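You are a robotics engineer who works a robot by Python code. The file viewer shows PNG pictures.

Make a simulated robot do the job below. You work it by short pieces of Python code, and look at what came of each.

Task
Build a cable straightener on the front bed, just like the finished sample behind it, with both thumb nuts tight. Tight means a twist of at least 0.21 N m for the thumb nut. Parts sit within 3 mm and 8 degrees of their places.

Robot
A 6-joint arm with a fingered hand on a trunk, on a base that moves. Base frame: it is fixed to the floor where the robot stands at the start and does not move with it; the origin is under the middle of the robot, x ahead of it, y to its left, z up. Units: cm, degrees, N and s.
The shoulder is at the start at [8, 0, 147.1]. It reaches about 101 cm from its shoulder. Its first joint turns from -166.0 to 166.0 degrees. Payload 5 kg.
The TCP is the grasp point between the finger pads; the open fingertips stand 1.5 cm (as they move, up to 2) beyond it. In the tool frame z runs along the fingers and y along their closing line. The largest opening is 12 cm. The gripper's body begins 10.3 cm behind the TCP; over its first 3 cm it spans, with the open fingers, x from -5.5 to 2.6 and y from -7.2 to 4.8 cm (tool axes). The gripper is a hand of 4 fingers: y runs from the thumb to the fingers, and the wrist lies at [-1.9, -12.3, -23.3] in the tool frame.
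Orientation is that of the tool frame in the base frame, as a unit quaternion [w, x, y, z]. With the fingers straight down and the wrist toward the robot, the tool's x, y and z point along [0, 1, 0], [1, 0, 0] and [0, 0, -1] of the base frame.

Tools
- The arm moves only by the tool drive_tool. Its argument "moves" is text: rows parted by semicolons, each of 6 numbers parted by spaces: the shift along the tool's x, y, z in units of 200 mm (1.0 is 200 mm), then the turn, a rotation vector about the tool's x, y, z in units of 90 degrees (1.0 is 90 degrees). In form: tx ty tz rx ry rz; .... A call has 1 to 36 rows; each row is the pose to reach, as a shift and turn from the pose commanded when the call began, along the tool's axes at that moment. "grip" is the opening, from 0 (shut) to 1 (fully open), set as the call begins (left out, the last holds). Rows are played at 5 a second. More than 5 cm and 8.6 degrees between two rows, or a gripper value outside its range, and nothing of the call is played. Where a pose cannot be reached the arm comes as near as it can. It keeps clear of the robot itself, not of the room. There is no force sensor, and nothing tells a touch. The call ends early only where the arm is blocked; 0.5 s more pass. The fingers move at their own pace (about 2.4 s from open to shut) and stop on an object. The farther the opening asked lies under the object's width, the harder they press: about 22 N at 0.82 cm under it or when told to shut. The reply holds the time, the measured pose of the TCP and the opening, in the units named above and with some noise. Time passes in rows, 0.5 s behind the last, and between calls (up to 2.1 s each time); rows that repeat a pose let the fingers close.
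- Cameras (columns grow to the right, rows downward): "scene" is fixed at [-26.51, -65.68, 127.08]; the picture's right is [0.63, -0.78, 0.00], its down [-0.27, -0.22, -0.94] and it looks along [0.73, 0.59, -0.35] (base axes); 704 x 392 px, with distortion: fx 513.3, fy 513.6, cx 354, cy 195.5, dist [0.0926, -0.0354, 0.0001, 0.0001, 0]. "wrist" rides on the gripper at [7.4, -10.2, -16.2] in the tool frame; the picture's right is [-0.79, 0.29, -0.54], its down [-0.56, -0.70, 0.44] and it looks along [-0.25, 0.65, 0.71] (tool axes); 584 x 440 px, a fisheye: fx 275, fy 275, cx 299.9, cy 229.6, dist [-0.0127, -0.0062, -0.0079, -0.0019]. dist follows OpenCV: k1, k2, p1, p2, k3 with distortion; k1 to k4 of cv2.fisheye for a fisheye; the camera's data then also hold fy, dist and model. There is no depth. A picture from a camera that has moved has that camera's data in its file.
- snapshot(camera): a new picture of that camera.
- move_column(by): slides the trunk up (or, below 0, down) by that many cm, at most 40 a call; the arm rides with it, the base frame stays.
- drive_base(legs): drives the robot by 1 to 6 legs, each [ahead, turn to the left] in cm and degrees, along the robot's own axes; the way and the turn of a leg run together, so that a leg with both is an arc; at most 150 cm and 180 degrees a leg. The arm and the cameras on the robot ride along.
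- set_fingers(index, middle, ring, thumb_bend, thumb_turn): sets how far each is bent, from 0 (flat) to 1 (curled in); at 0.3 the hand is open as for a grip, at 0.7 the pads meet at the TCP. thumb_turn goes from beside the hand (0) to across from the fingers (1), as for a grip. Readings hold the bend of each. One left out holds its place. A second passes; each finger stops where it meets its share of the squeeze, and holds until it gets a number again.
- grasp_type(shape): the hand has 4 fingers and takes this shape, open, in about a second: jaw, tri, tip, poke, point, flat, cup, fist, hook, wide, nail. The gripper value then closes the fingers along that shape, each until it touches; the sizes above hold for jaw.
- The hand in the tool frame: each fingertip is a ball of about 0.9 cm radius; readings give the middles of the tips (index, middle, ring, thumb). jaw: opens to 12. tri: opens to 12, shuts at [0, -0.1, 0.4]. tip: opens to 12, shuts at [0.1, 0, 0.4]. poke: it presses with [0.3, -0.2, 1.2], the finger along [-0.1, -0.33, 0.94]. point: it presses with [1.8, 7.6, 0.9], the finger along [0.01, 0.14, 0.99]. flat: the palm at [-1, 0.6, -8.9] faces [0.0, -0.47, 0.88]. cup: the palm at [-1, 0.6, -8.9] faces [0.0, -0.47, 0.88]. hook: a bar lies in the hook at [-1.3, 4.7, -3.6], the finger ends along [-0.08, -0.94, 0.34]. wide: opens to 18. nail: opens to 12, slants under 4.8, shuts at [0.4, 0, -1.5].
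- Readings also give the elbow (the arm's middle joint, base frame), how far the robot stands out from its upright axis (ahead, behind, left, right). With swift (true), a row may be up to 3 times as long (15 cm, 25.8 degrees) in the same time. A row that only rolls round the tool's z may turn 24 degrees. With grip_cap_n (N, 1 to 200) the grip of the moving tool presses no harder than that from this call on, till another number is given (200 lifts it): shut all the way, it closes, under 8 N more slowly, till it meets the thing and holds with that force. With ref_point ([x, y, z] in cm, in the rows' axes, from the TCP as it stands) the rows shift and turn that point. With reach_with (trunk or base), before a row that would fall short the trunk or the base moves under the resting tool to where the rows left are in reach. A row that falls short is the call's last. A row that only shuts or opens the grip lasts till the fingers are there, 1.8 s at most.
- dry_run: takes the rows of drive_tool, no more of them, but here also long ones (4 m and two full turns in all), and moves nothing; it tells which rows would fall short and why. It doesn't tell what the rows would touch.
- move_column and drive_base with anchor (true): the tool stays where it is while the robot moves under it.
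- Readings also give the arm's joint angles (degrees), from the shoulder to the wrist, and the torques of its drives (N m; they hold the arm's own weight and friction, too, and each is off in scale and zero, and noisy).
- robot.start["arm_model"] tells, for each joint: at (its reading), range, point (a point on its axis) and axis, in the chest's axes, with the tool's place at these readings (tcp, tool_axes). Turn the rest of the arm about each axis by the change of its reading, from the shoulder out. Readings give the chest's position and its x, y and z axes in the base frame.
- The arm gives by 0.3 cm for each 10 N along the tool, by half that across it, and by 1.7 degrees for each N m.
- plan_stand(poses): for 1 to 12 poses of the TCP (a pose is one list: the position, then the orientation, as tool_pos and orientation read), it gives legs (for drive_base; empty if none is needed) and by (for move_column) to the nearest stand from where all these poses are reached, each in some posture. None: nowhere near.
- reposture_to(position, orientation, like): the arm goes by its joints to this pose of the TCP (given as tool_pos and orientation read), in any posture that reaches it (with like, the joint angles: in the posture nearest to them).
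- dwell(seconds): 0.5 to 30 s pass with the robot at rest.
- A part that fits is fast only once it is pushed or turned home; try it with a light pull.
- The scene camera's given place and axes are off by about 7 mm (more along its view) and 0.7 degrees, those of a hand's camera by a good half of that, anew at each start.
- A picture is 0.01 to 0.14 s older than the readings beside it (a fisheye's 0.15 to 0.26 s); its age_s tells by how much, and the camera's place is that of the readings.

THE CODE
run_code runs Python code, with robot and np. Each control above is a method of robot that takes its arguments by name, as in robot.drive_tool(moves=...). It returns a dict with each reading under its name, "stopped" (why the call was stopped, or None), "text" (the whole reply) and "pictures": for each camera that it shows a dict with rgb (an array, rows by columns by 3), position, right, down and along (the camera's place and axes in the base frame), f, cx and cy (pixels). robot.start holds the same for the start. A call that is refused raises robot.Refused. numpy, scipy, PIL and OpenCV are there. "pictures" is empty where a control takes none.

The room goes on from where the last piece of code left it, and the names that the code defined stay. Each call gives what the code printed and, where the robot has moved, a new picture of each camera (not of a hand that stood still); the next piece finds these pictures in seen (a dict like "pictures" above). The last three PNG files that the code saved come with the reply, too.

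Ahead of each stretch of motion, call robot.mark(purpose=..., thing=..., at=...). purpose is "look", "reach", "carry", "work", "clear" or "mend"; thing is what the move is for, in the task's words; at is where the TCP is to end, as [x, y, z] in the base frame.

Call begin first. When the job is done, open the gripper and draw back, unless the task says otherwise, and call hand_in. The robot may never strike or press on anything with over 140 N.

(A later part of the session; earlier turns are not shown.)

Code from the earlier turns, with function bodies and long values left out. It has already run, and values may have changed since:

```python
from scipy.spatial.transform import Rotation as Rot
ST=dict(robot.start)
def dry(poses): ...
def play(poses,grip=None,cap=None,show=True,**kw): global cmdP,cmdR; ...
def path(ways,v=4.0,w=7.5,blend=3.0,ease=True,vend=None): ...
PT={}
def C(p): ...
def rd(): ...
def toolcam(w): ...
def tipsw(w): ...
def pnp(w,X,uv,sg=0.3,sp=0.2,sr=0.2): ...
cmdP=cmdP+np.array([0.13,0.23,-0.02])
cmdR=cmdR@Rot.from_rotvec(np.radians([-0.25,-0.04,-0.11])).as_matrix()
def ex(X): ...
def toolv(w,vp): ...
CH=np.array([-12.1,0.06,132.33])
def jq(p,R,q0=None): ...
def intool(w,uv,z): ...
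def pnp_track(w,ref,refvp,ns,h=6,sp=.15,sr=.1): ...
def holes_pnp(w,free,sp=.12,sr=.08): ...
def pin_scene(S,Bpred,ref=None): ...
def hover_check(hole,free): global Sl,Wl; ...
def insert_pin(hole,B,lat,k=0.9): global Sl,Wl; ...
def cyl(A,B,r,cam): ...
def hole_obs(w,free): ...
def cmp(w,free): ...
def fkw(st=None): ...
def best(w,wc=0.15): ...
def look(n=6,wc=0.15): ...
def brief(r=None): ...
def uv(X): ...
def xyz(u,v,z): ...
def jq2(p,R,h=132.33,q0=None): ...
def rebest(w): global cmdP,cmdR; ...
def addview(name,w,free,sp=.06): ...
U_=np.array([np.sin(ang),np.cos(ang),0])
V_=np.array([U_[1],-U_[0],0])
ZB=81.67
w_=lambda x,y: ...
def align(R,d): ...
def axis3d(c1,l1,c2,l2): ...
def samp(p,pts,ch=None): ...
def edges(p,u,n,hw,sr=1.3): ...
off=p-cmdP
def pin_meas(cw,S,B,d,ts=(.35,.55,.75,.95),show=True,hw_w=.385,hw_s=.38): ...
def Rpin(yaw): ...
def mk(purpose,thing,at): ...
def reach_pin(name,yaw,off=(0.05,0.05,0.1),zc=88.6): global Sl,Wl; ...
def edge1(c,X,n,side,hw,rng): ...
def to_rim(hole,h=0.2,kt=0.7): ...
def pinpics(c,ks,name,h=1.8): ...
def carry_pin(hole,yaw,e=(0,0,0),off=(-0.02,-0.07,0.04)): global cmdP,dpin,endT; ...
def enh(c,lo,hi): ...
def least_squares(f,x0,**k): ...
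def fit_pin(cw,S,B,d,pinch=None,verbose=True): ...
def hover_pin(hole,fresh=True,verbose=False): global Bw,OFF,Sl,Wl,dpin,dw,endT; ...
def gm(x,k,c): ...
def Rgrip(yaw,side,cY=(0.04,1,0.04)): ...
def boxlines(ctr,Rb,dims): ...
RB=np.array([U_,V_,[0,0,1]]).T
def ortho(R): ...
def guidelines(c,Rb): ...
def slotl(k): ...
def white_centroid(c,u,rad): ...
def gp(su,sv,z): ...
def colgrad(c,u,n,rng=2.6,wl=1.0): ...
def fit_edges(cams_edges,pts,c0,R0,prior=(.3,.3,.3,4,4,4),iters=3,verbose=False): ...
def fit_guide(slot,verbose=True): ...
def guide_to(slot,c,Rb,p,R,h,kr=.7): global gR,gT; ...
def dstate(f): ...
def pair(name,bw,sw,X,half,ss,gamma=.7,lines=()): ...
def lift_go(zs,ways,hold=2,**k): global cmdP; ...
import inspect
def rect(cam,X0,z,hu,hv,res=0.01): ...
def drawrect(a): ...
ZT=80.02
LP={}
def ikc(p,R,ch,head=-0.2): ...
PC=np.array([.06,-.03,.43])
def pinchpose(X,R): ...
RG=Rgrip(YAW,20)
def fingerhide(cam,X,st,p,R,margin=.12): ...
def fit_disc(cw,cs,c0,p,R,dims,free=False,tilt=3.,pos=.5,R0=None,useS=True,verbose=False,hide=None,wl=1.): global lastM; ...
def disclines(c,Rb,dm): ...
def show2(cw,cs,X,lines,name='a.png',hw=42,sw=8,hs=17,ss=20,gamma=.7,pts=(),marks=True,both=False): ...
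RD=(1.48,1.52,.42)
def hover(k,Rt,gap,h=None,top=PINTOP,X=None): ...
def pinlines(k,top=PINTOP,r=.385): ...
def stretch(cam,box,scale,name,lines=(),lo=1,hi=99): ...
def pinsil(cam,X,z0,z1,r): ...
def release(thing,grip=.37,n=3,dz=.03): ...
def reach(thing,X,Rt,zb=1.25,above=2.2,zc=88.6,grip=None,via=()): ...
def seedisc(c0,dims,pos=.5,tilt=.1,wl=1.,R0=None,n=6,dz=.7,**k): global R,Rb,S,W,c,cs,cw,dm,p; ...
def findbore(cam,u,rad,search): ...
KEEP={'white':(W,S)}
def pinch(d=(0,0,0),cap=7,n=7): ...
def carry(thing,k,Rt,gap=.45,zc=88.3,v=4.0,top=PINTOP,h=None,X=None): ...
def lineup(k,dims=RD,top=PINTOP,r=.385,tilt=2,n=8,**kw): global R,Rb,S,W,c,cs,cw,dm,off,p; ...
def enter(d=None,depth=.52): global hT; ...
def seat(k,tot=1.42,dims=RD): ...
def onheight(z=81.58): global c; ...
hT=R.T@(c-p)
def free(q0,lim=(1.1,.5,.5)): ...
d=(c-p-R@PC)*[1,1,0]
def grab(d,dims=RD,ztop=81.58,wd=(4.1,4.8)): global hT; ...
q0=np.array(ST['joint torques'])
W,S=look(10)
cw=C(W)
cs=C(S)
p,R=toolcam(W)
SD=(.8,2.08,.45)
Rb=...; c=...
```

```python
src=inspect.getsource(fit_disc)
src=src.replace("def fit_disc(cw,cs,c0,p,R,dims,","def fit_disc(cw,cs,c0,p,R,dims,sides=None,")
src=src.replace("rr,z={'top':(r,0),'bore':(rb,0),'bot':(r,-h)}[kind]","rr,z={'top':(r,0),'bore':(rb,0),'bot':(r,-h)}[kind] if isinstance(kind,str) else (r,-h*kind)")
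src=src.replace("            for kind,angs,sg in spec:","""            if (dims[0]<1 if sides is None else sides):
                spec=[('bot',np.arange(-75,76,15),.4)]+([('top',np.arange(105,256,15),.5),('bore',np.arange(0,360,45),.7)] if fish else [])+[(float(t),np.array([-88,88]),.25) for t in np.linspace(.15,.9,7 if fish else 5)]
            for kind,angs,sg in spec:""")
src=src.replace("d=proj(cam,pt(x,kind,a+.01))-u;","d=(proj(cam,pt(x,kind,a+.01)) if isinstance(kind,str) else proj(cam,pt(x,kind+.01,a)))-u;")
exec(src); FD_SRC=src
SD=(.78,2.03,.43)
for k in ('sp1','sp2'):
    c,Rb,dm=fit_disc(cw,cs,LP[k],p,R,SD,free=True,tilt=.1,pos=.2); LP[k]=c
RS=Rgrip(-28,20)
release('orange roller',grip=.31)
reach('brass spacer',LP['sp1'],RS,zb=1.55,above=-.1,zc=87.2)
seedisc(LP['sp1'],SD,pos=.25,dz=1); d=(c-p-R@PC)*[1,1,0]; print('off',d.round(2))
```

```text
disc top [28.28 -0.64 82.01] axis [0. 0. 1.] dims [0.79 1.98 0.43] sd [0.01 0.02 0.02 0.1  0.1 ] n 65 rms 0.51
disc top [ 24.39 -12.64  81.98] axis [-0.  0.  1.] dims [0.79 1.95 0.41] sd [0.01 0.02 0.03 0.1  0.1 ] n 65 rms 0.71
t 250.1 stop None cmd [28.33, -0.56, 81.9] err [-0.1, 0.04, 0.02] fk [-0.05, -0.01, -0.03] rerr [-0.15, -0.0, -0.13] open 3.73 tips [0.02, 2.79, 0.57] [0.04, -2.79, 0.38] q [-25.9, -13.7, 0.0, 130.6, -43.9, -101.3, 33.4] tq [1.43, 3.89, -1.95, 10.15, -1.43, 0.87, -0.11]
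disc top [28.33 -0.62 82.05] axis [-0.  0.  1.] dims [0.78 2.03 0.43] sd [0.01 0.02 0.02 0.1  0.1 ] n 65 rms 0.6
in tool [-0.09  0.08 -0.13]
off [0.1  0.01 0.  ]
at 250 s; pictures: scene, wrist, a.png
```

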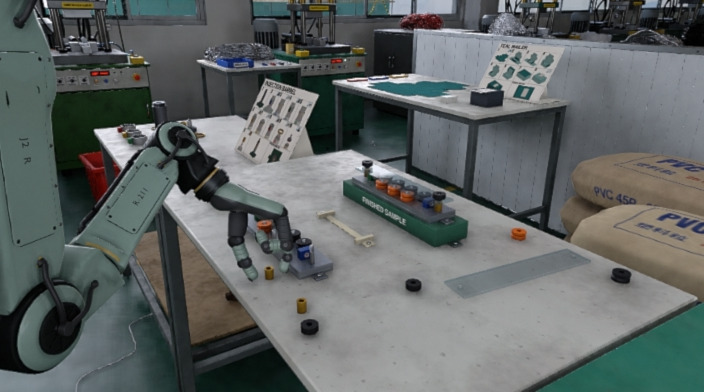

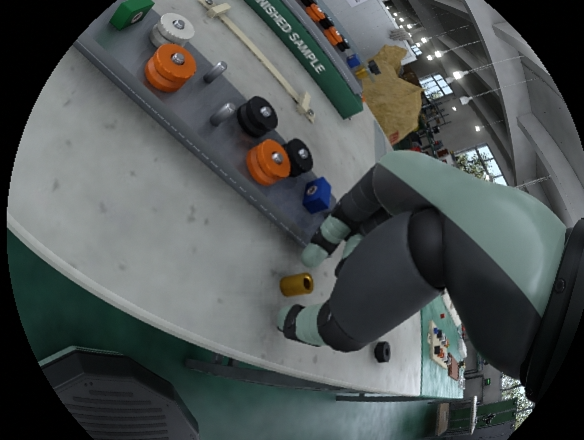

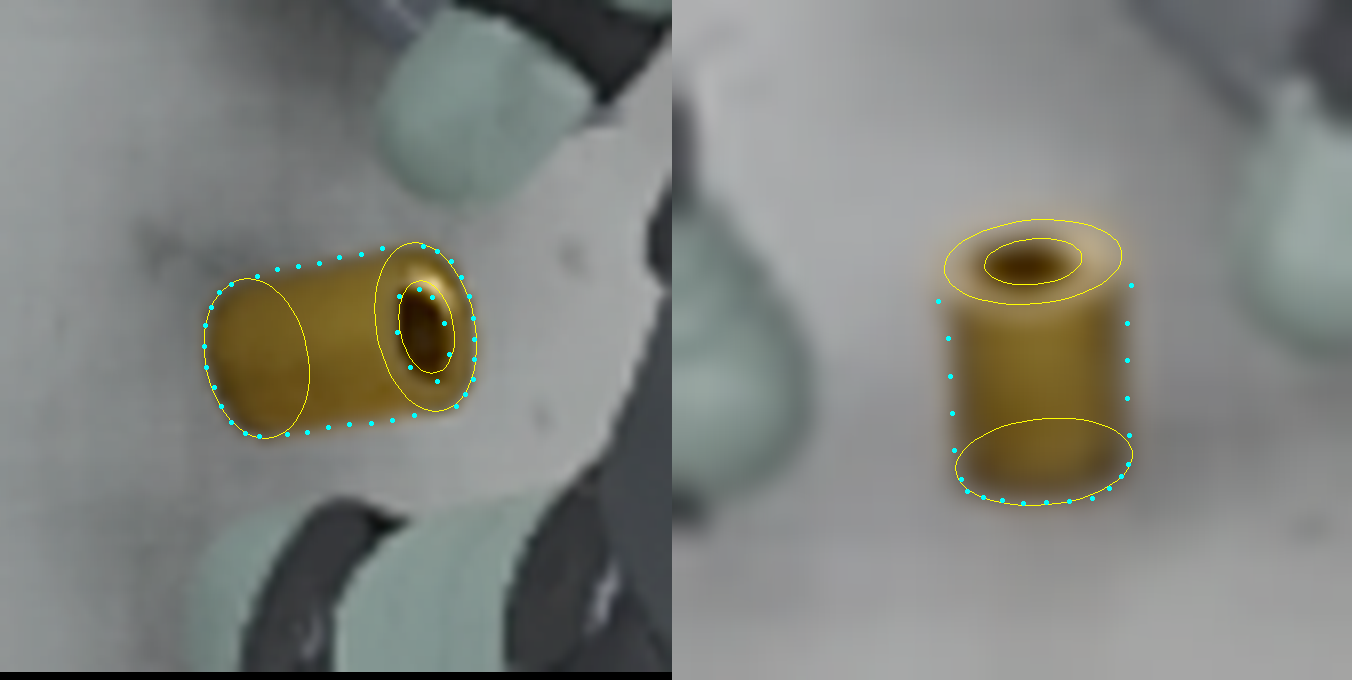

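```python
SD=(.785,2.02,.43)
pinch(d+.08*cmdR[:,1]+[0,0,.05])
seedisc(c,SD,pos=.3,tilt=4,dz=1); hT=R.T@(c-p); hR=R.T@Rb
```

```text
t 252.0 stop None cmd [28.49, -0.59, 81.95] err [-0.04, 0.04, 0.04] fk [0.09, -0.02, 0.0] rerr [-0.15, -0.0, -0.13] open 1.04 tips [0.14, 1.45, 0.5] [0.07, -1.57, 0.3] q [-25.6, -13.3, 0.0, 130.4, -43.9, -101.2, 33.1] tq [1.42, 4.05, -1.59, 10.05, -1.56, 0.85, -0.01]
disc top [28.41 -0.6  82.06] axis [-0.012  0.046  0.999] dims [0.78 2.01 0.43] sd [0.02 0.05 0.02 1.94 0.92] n 46 rms 0.81
in tool [-0.11 -0.09 -0.07]
at 252 s; pictures: scene, wrist, a.png
```

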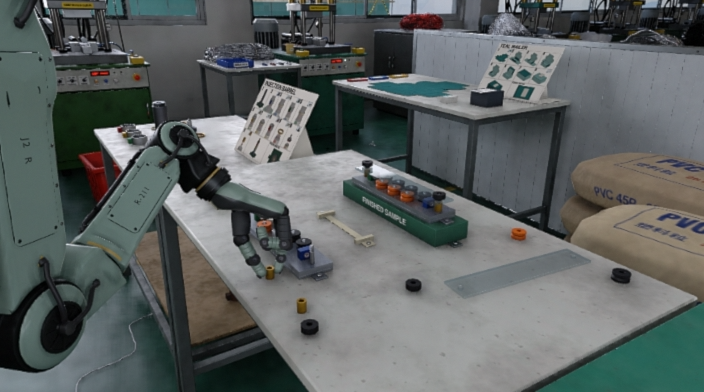

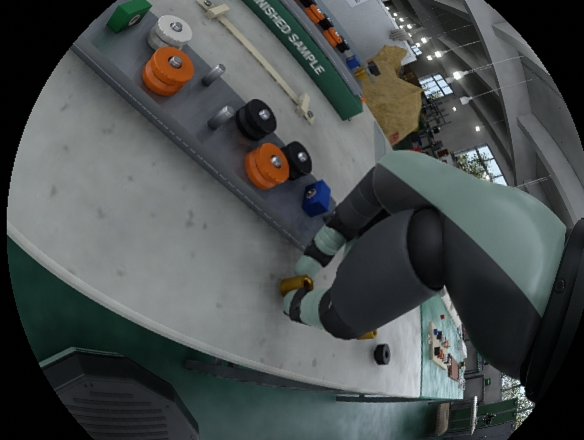

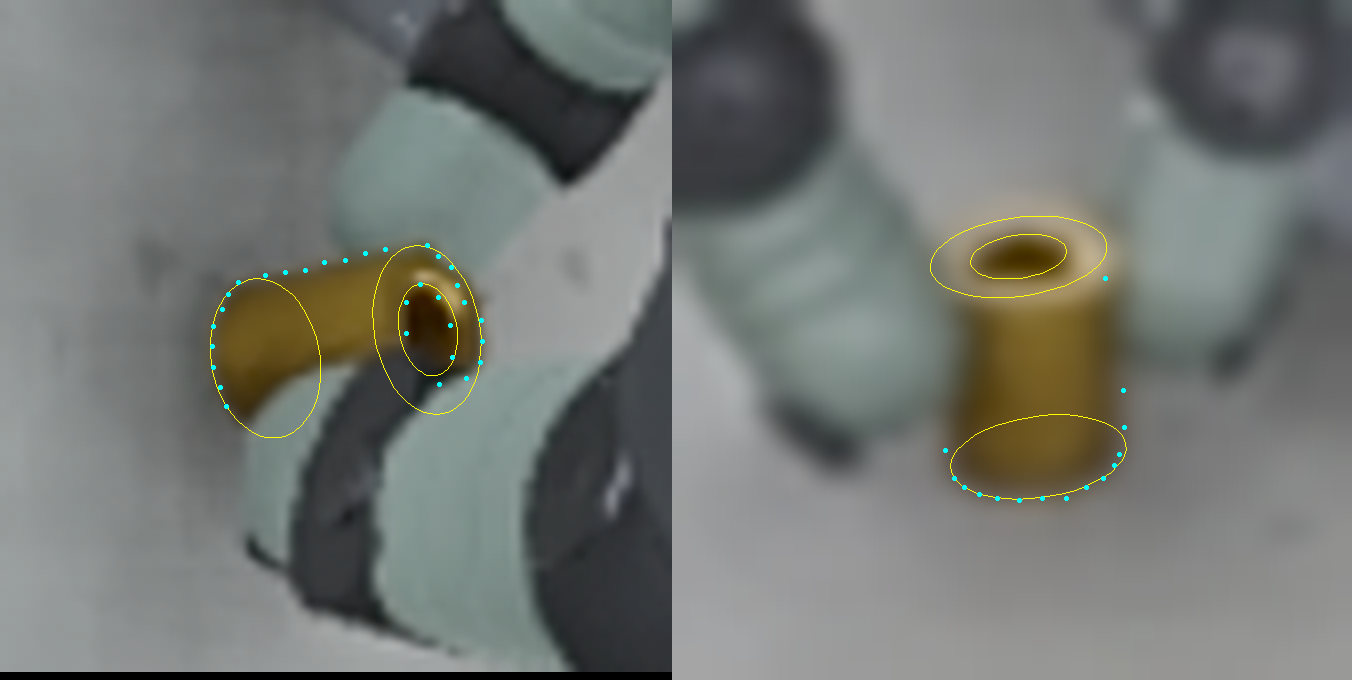

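```python
STUD=85.39
hT=R.T@(c+[.02,-.04,0]-p)
def lineup2(k,dims,top=STUD,r=.4,tilt=2,n=8,**kw):
    global W,S,cw,cs,p,R,c,Rb,dm,off
    W,S=look(n); cw=C(W); cs=C(S); p,R=toolcam(W)
    c,Rb,dm=fit_disc(cw,cs,p+R@hT,p,R,dims,tilt=tilt,pos=.15,**kw)
    L=disclines(c,Rb,dm)+pinlines(k,top,r)
    mid=np.r_[PT[k][:2],top]
    show2(cw,cs,mid,L+pinsil(cw,PT[k],ZB,top,r),hw=42,sw=8,hs=20,ss=17)
    off=c-Rb[:,2]*dims[1]-mid; print('in tool',(R.T@(c-p)).round(2),'off uvz',(RB.T@off).round(2))
    show2(cw,cs,mid,[[c+Rb[:,2]*.3,c-Rb[:,2]*dims[1]],[mid-[0,0,3.7],mid-[0,0,1.3]]],name='b.png',hw=30,sw=11,hs=16,ss=21,marks=False)
RS=Rgrip(-22,20)
carry('brass spacer','studLb',RS,gap=.45,zc=88.3,top=STUD,h=SD[1])
lineup2('studLb',SD)
```

```text
t 255.1 stop None cmd [43.54, 20.6, 87.71] err [0.06, 0.02, 0.01] fk [0.05, -0.07, 0.07] rerr [0.17, -0.21, 0.12] open 1.16 tips [0.14, 1.45, 0.5] [-0.06, -1.48, 0.31] q [-40.1, 20.8, 0.0, 99.9, -47.5, -109.4, 35.8] tq [1.16, 16.64, -1.82, 9.89, -1.47, 0.81, 0.02]
disc top [43.45 20.66 87.95] axis [0.022 0.032 0.999] dims [0.78 2.02 0.42] sd [0.02 0.04 0.02 1.67 0.96] n 48 rms 0.97
in tool [-0.05 -0.15 -0.19] off uvz [ 0.01 -0.1   0.54]
at 255 s; pictures: scene, wrist, a.png, b.png
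```

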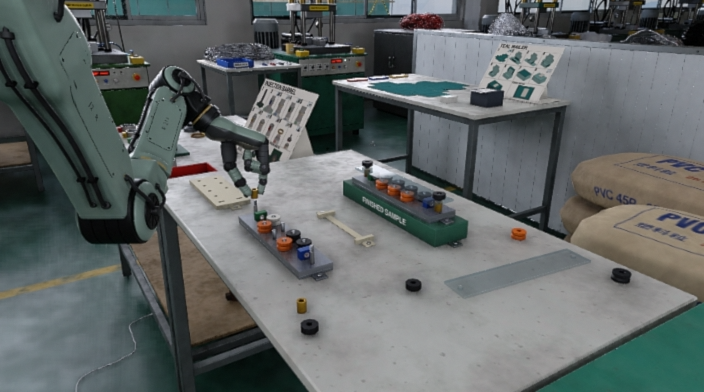

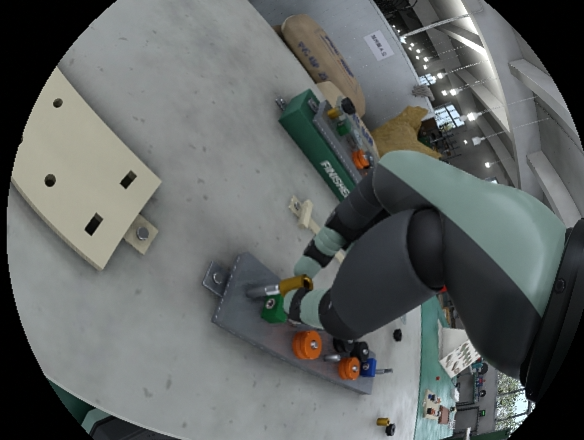

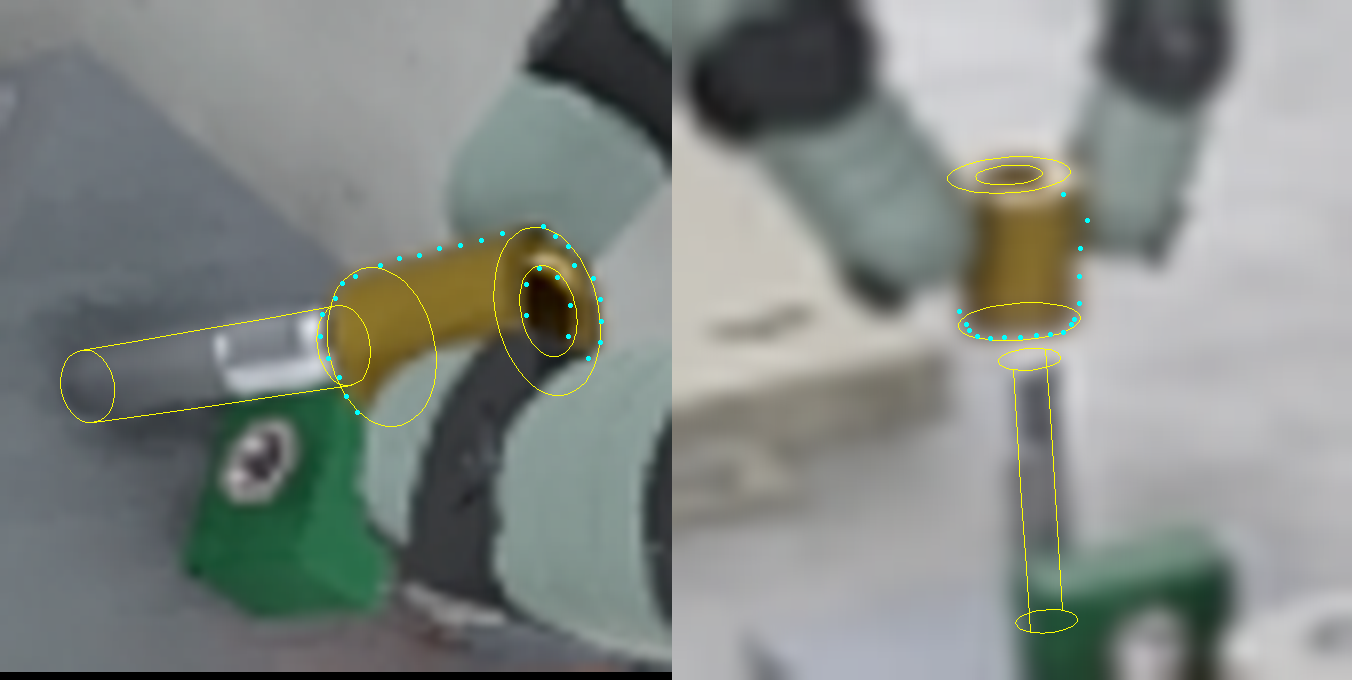

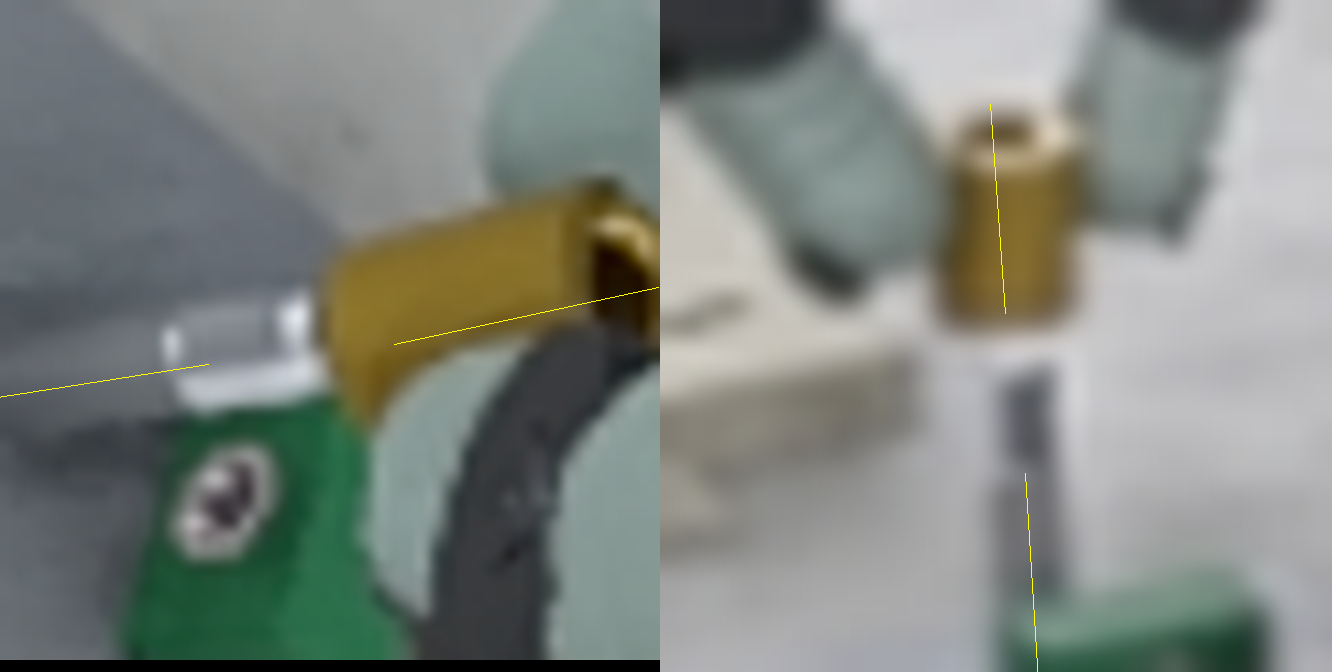

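```python
def enter2(d,axis,h,depth=.55,gap=None):
    """shift by d, level the axis about the part's bottom, and go down"""
    global hT
    hT=R.T@(c-p); axis=np.array(axis)/np.linalg.norm(axis)
    dR=Rot.from_rotvec(np.cross(axis,[0,0,1.])).as_matrix(); b=c-Rb[:,2]*h-p
    p1=cmdP+d+b-dR@b; R1=dR@cmdR; tot=(off[2] if gap is None else gap)+depth
    dstate(lambda:play([(p1+[0,0,-tot*s],R1) for s in (.05,.2,.4,.6,.8,.93,1.0,1.0)]))
q0=np.array(ST['joint torques'])
enter2(-.04*U_+.1*V_,.02*U_+.025*V_+[0,0,1],SD[1]); free(q0)
W,S=pair('a.png',(240,245,330,325),7,np.r_[PT['studLb'][:2],86],20,15)
```

```text
t 256.9 stop None cmd [43.56, 20.51, 86.62] err [-0.14, 0.08, 0.02] fk [0.06, 0.02, 0.02] rerr [-0.05, -0.0, 0.12] open 1.17 tips [0.14, 1.45, 0.5] [-0.06, -1.48, 0.31] q [-40.3, 19.1, 0.0, 100.2, -47.2, -107.0, 38.4] tq [0.95, 17.04, -1.72, 9.72, -1.63, 0.69, -0.01]
tips moved [[0.0, 0.0, 0.0], [0.0, 0.0, 0.0]] dtq [-0.21  0.4   0.1  -0.17 -0.16 -0.12 -0.03]
free [-0.21  0.4   0.1  -0.17 -0.16 -0.12 -0.03]
at 257 s; pictures: scene, wrist, a.png
```

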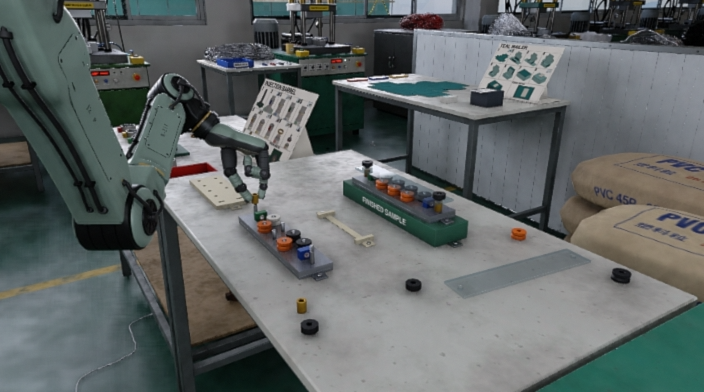

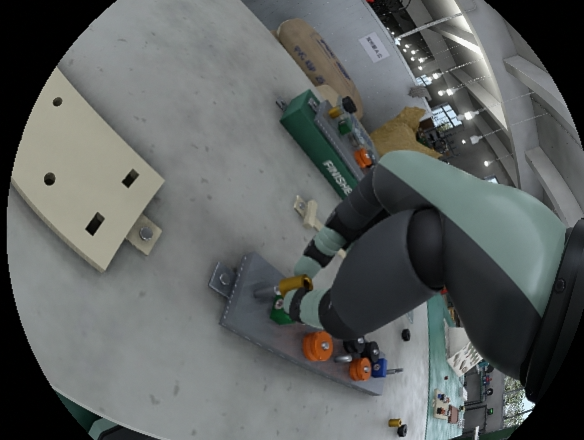

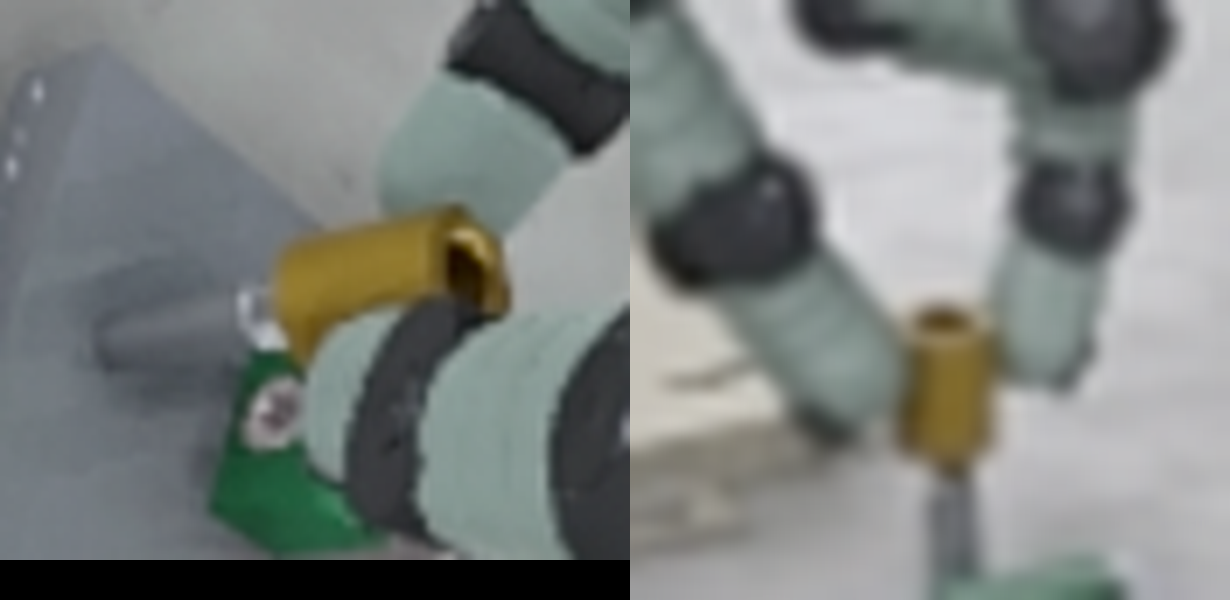

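```python
def slide(tot,ss=(.1,.24,.4,.56,.72,.85,.94,1.,1.)):
    p0=cmdP.copy(); dstate(lambda:play([(p0+[0,0,-tot*s],cmdR) for s in ss]))
slide(cmdP[2]-83.47)
seedisc(lambda p,R:p+R@hT,SD,pos=.2,tilt=2,dz=1); print('off uvz',(RB.T@(c-Rb[:,2]*SD[1]-np.r_[PT['studLb'][:2],ZB])).round(2))
```

```text
t 258.9 stop None cmd [43.56, 20.51, 83.47] err [-0.04, 0.06, -0.05] fk [0.06, -0.0, 0.01] rerr [0.14, -0.04, 0.25] open 1.18 tips [0.19, 1.27, 0.51] [-0.01, -1.59, 0.29] q [-40.3, 17.6, 0.0, 96.8, -46.3, -103.7, 42.0] tq [1.28, 16.65, -1.79, 9.63, -1.58, 0.61, 0.01]
tips moved [[0.05, -0.18, 0.01], [0.05, -0.11, -0.02]] dtq [ 0.33 -0.39 -0.07 -0.09  0.05 -0.08  0.02]
disc top [43.58 20.51 83.51] axis [0.031 0.021 0.999] dims [0.76 2.02 0.43] sd [0.03 0.04 0.03 1.49 1.  ] n 47 rms 1.19
in tool [-0.03 -0.02 -0.03]
off uvz [-0.07  0.05 -0.18]
at 259 s; pictures: scene, wrist, a.png
```

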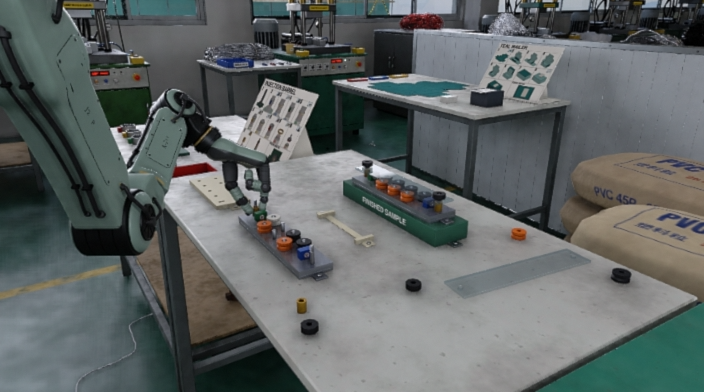

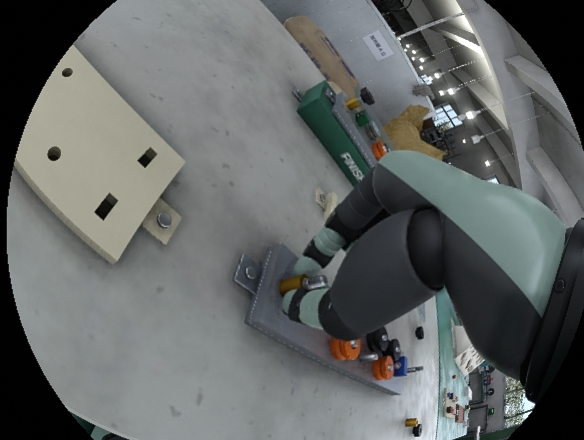

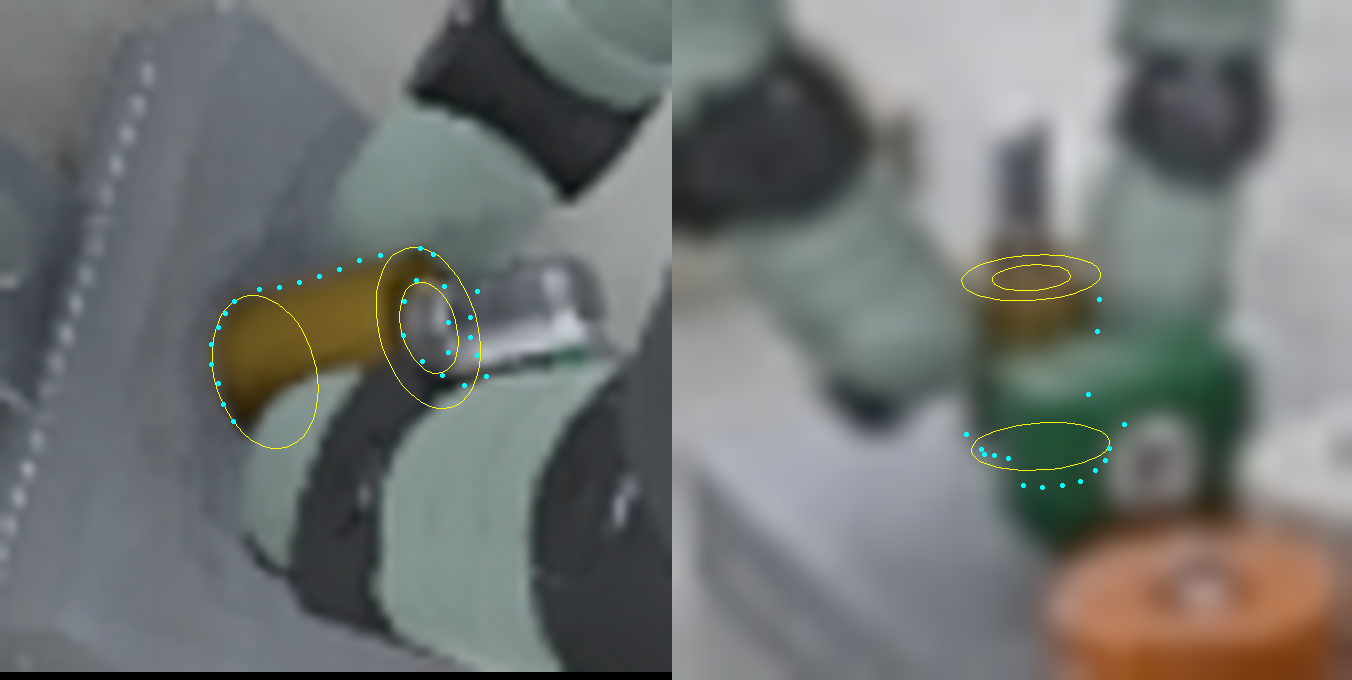

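```python
RS2=Rgrip(-44,20)
release('brass spacer',grip=.26)
reach('brass spacer',LP['sp2'],RS2,zb=1.55,above=-.03,zc=88.8,via=[(np.array([33,4.,88.3]),Rgrip(-33,20))])
seedisc(LP['sp2'],SD,pos=.25,dz=1); d=(c-p-R@PC)*[1,1,0]; print('off',d.round(2))
```

```text
DRY: would fall short: row 13, 14, 15 (row 13: the arm would meet the robot's body; short by 0.8 cm and 0.0 degrees; the last pose is in reach with the trunk moved by -5.0 cm; with reach_with the robot looks for a place from which the rows are in reach)
fingertips at the last pose, as now bent (base frame): [[26.2, -14.4, 81.7], [24.6, -11.5, 87.7], [23.0, -12.4, 89.4], [22.6, -10.8, 81.7]]
Traceback (most recent call last):
  File "code131", line 3, in <module>
    reach('brass spacer',LP['sp2'],RS2,zb=1.55,above=-.03,zc=88.8,via=[(np.array([33,4.,88.3]),Rgrip(-33,20))])
    ~~~~~^^^^^^^^^^^^^^^^^^^^^^^^^^^^^^^^^^^^^^^^^^^^^^^^^^^^^^^^^^^^^^^^^^^^^^^^^^^^^^^^^^^^^^^^^^^^^^^^^^^^^^
  File "code103", line 5, in reach
    go([(np.r_[cmdP[:2],zc],cmdR)]+list(via)+[(np.r_[tgt[:2],min(zc,tgt[2]+above+3)],Rt),(tgt+[0,0,above],Rt)],hold=2,v=4.5,blend=2.5,grip=grip)
    ~~^^^^^^^^^^^^^^^^^^^^^^^^^^^^^^^^^^^^^^^^^^^^^^^^^^^^^^^^^^^^^^^^^^^^^^^^^^^^^^^^^^^^^^^^^^^^^^^^^^^^^^^^^^^^^^^^^^^^^^^^^^^^^^^^^^^^^^^^^^
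  File "code9", line 60, in go
    if d.get('would fall short'): print('DRY:',d['text']); raise RuntimeError('short')
                                                           ^^^^^^^^^^^^^^^^^^^^^^^^^^^
RuntimeError: short
at 261 s; pictures: scene, wrist
```

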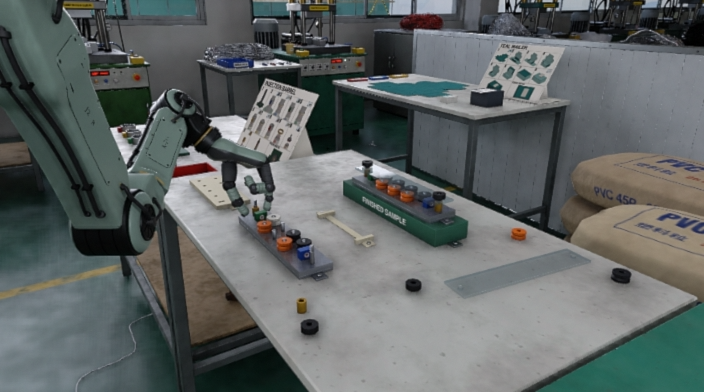

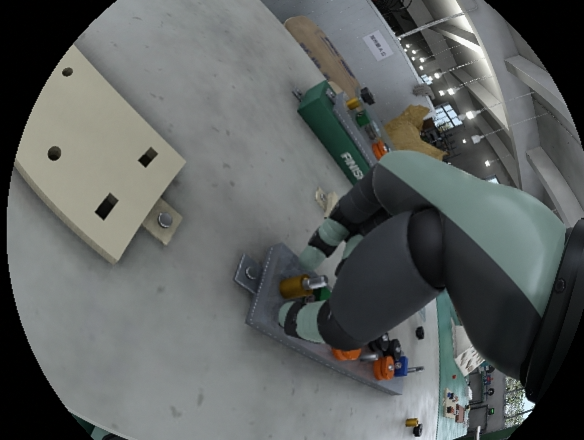

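```python
for y in (-50,-54,-58):
    Rt=Rgrip(y,20); tgt=pinchpose(np.r_[LP['sp2'][:2],ZT+1.52],Rt)
    ps=path([(np.r_[cmdP[:2],88.8],cmdR),(np.array([33,4.,88.3]),Rgrip(-31,20)),(tgt+[0,0,3],Rt),(tgt,Rt)],4.5,7.5,2.5)
    print(y,ikc(tgt,Rt,CH),dry(ps).get('would fall short'))
```

```text
-50 [-4, -15, 132, -44, -101, 34] None
-54 [-4, -14, 131, -45, -104, 36] None
-58 [-5, -12, 130, -47, -107, 39] None
at 261 s; pictures: scene, wrist
```

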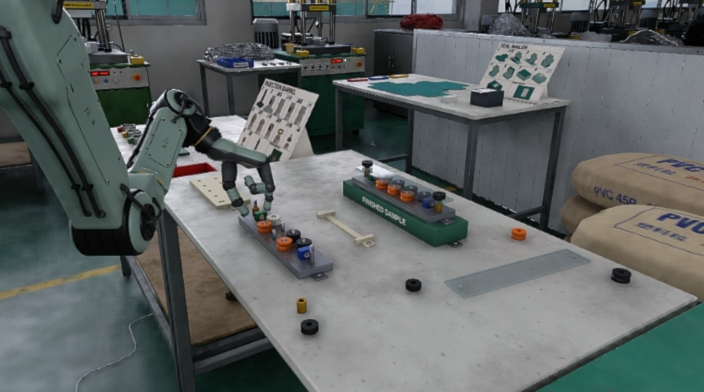

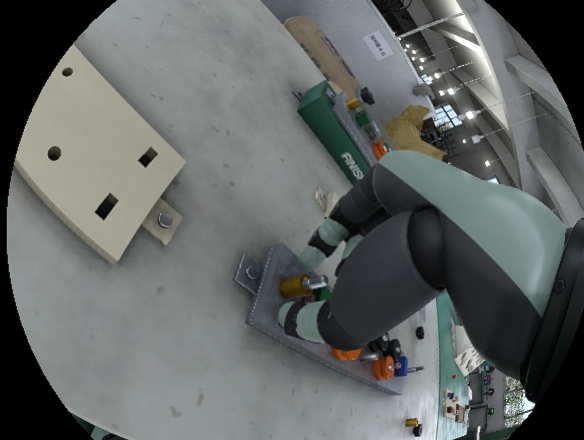

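```python
RS2=Rgrip(-54,20)
reach('brass spacer',LP['sp2'],RS2,zb=1.55,above=-.03,zc=88.8,via=[(np.array([33,4.,88.3]),Rgrip(-31,20))])
seedisc(LP['sp2'],SD,pos=.25,dz=1); d=(c-p-R@PC)*[1,1,0]; print('off',d.round(2))
```

```text
t 263.7 stop None cmd [24.47, -12.59, 81.97] err [-0.0, -0.02, -0.01] fk [0.1, -0.04, 0.06] rerr [0.19, -0.09, -0.18] open 3.14 tips [0.11, 2.47, 0.54] [0.05, -2.59, 0.3] q [-4.4, -13.8, 0.0, 131.0, -45.3, -104.3, 36.0] tq [0.69, 2.96, -2.0, 9.94, -1.55, 0.82, 0.0]
disc top [ 24.46 -12.59  81.98] axis [-0.  0.  1.] dims [0.78 2.01 0.43] sd [0.01 0.02 0.02 0.1  0.1 ] n 65 rms 0.94
in tool [-0.02 -0.06  0.02]
off [0.03 0.08 0.  ]
at 264 s; pictures: scene, wrist, a.png
```

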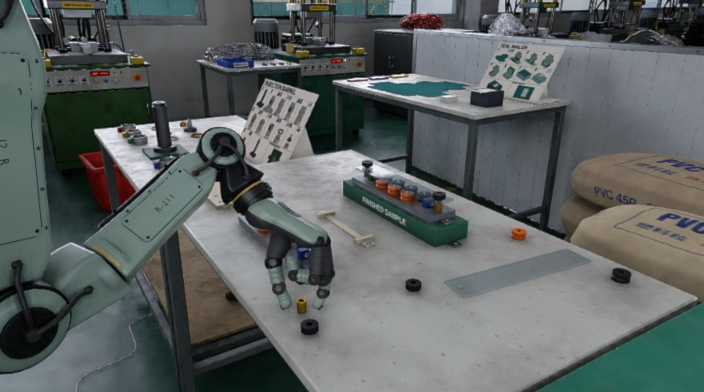

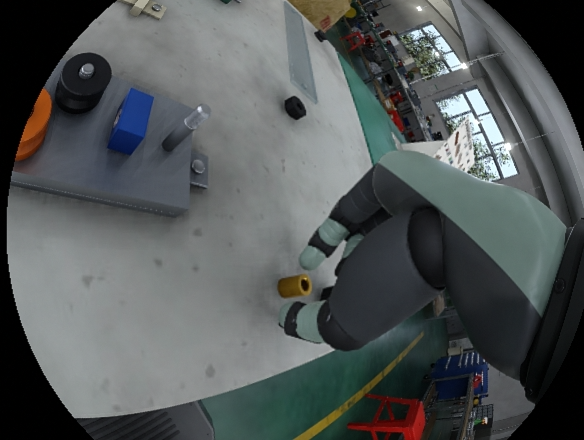

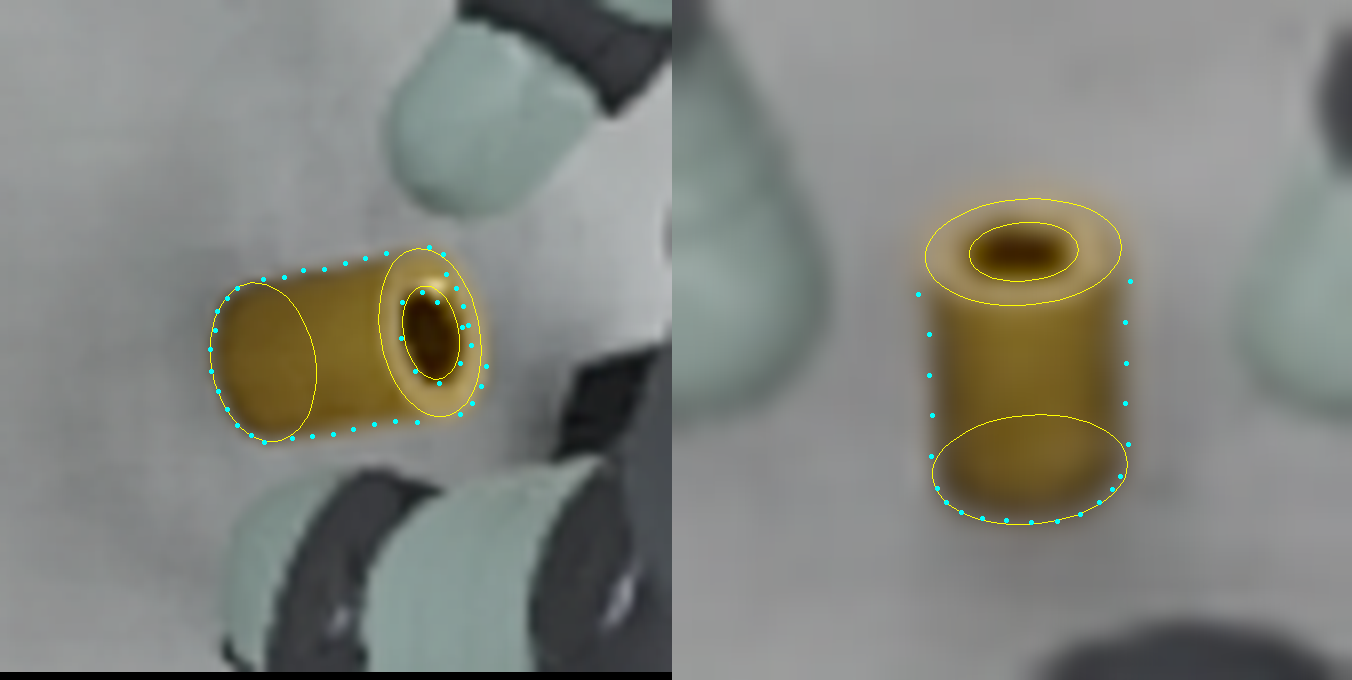

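```python
pinch(d*.7+.06*cmdR[:,1]+[0,0,-.05])
seedisc(c,SD,pos=.3,tilt=3,dz=1); hT=R.T@(c-p); hR=R.T@Rb
t=np.array(ST['fingertips']); w=np.linalg.norm(t[0]-t[3]); print(w)
if Rb[2,2]>.996 and 2.7<w<3.3:
    RS=Rgrip(-26,20)
    carry('brass spacer','studRb',RS,gap=.45,zc=88.3,top=STUD,h=SD[1])
    lineup2('studRb',SD)
```

```text
t 266.1 stop None cmd [24.53, -12.59, 81.92] err [-0.06, -0.02, 0.04] fk [-0.04, -0.05, 0.06] rerr [0.19, -0.09, -0.18] open 0.82 tips [0.16, 1.28, 0.46] [-0.17, -1.64, 0.42] q [-4.4, -13.9, 0.0, 131.0, -45.3, -104.3, 36.0] tq [0.99, 4.05, -1.64, 10.17, -1.56, 0.78, -0.05]
disc top [ 24.44 -12.56  81.97] axis [ 0.007 -0.003  1.   ] dims [0.74 2.01 0.43] sd [0.02 0.04 0.02 1.82 0.84] n 49 rms 1.14
in tool [ 0.   -0.07 -0.01]
2.938860323322631
t 268.6 stop None cmd [35.02, -4.98, 87.8] err [-0.06, -0.03, 0.13] fk [-0.05, 0.03, 0.13] rerr [0.0, -0.08, 0.22] open 0.91 tips [0.16, 1.28, 0.46] [0.0, -1.58, 0.49] q [-12.8, -2.9, 0.0, 131.9, -39.3, -102.0, 15.8] tq [1.72, 7.58, -1.86, 9.99, -1.18, 1.25, 0.04]
disc top [34.89 -4.87 87.97] axis [0.003 0.018 1.   ] dims [0.79 2.02 0.43] sd [0.02 0.04 0.03 1.42 0.88] n 47 rms 1.21
in tool [ 0.03 -0.12 -0.08] off uvz [-0.03 -0.13  0.57]
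at 269 s; pictures: scene, wrist, a.png, b.png
```

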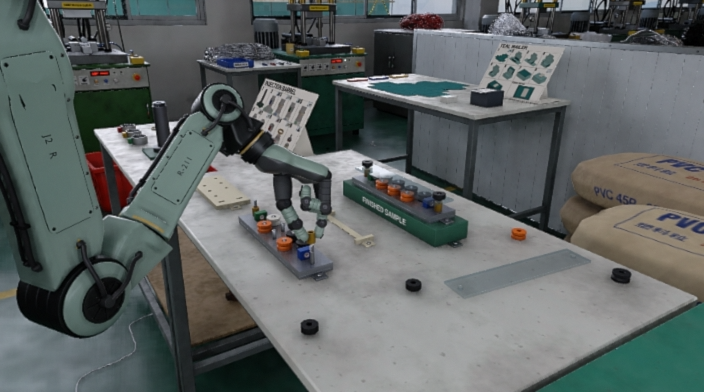

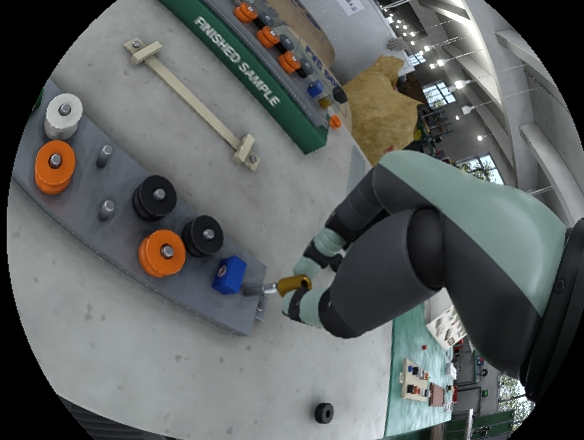

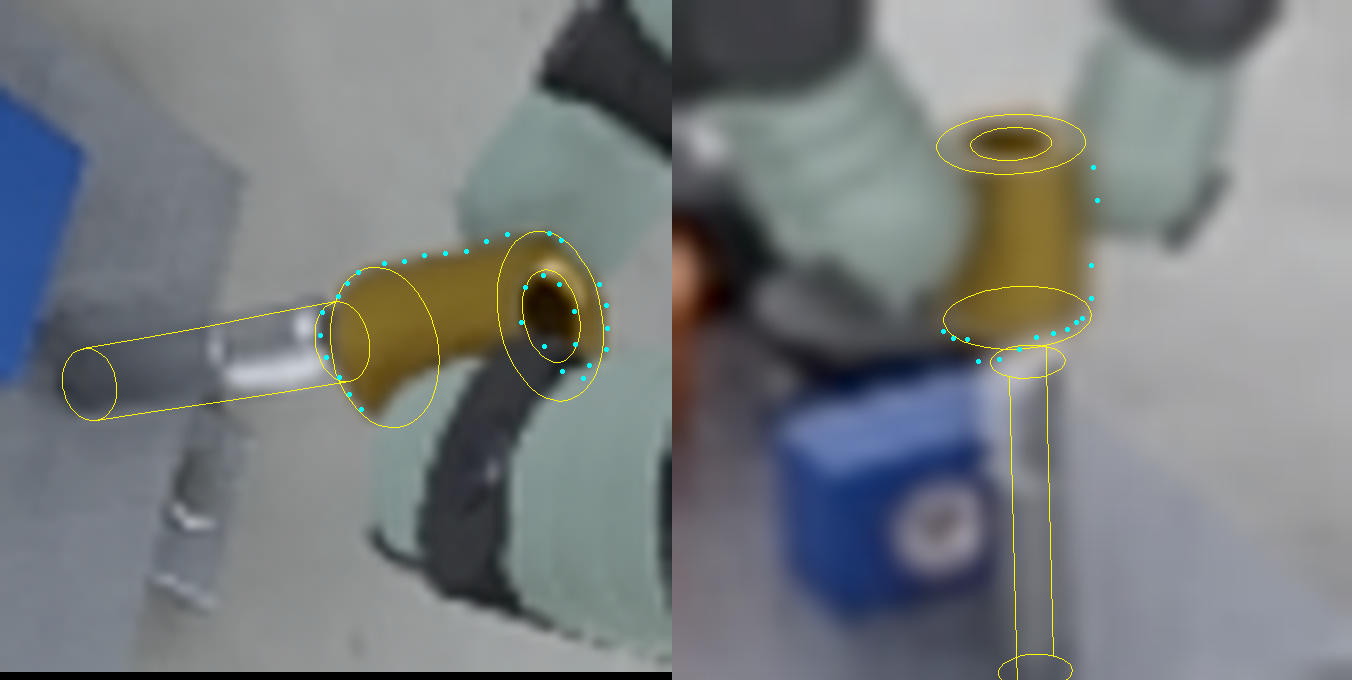

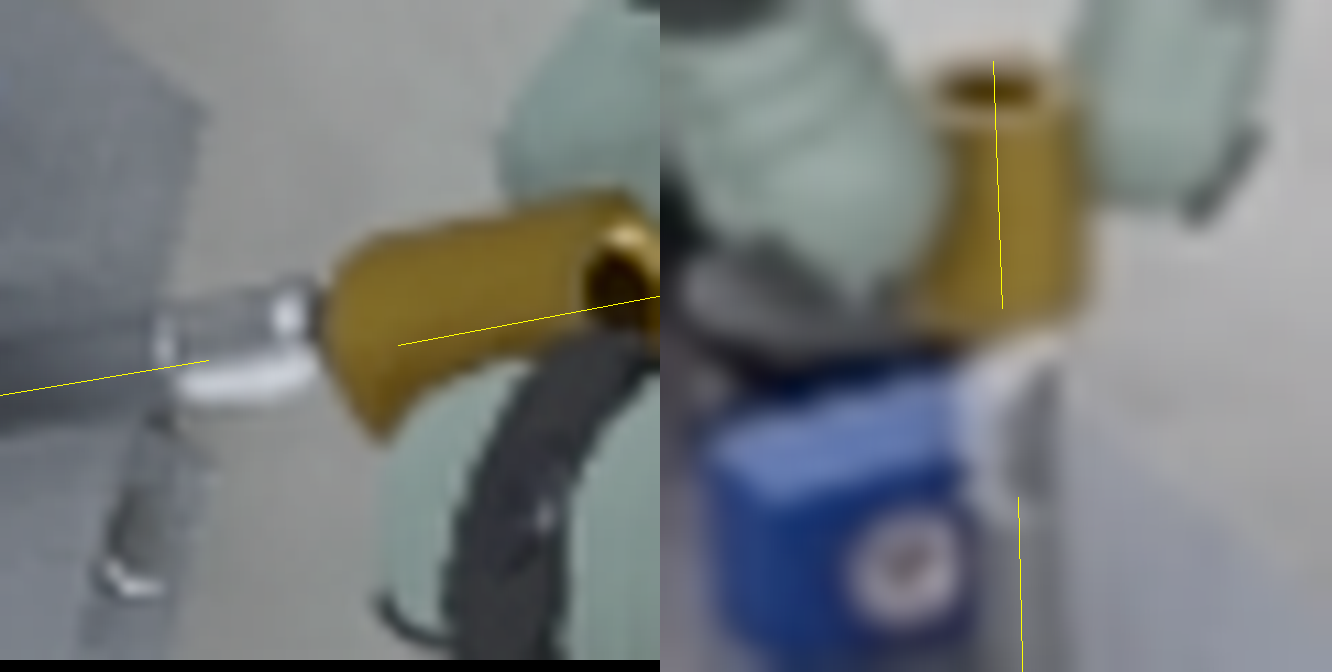

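```python
q0=np.array(ST['joint torques'])
enter2(.02*U_+.11*V_,[0.002,.008,1],SD[1])
if free(q0):
    slide(cmdP[2]-83.52)
    seedisc(lambda p,R:p+R@hT,SD,pos=.2,tilt=2,dz=1); print('off uvz',(RB.T@(c-Rb[:,2]*SD[1]-np.r_[PT['studRb'][:2],ZB])).round(2))
```

```text
t 270.4 stop None cmd [35.13, -5.01, 86.69] err [-0.03, 0.02, 0.07] fk [0.03, 0.09, 0.11] rerr [0.07, 0.01, 0.02] open 0.91 tips [0.16, 1.28, 0.46] [0.0, -1.58, 0.49] q [-12.4, -3.6, 0.0, 130.6, -38.4, -100.3, 17.1] tq [1.31, 8.13, -1.71, 9.44, -1.2, 1.22, 0.02]
tips moved [[0.0, 0.0, 0.0], [0.0, 0.0, 0.0]] dtq [-0.41  0.55  0.15 -0.55 -0.02 -0.03 -0.02]
free [-0.41  0.55  0.15 -0.55 -0.02 -0.03 -0.02]
t 272.3 stop None cmd [35.13, -5.01, 83.52] err [-0.09, -0.02, 0.13] fk [0.02, -0.06, 0.08] rerr [0.07, 0.01, 0.02] open 0.95 tips [0.16, 1.28, 0.46] [0.17, -1.65, 0.36] q [-12.2, -5.9, 0.0, 126.9, -37.9, -95.6, 20.8] tq [1.48, 7.11, -2.0, 10.33, -1.26, 1.17, 0.03]
tips moved [[0.0, 0.0, 0.0], [0.17, -0.07, -0.13]] dtq [ 0.17 -1.02 -0.29  0.89 -0.06 -0.05  0.01]
disc top [35.11 -4.99 83.53] axis [ 0.035 -0.001  0.999] dims [0.74 1.96 0.41] sd [0.03 0.04 0.04 1.48 1.04] n 47 rms 1.52
in tool [ 0.06 -0.04  0.05]
off uvz [-0.06  0.05 -0.16]
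at 272 s; pictures: scene, wrist, a.png
```

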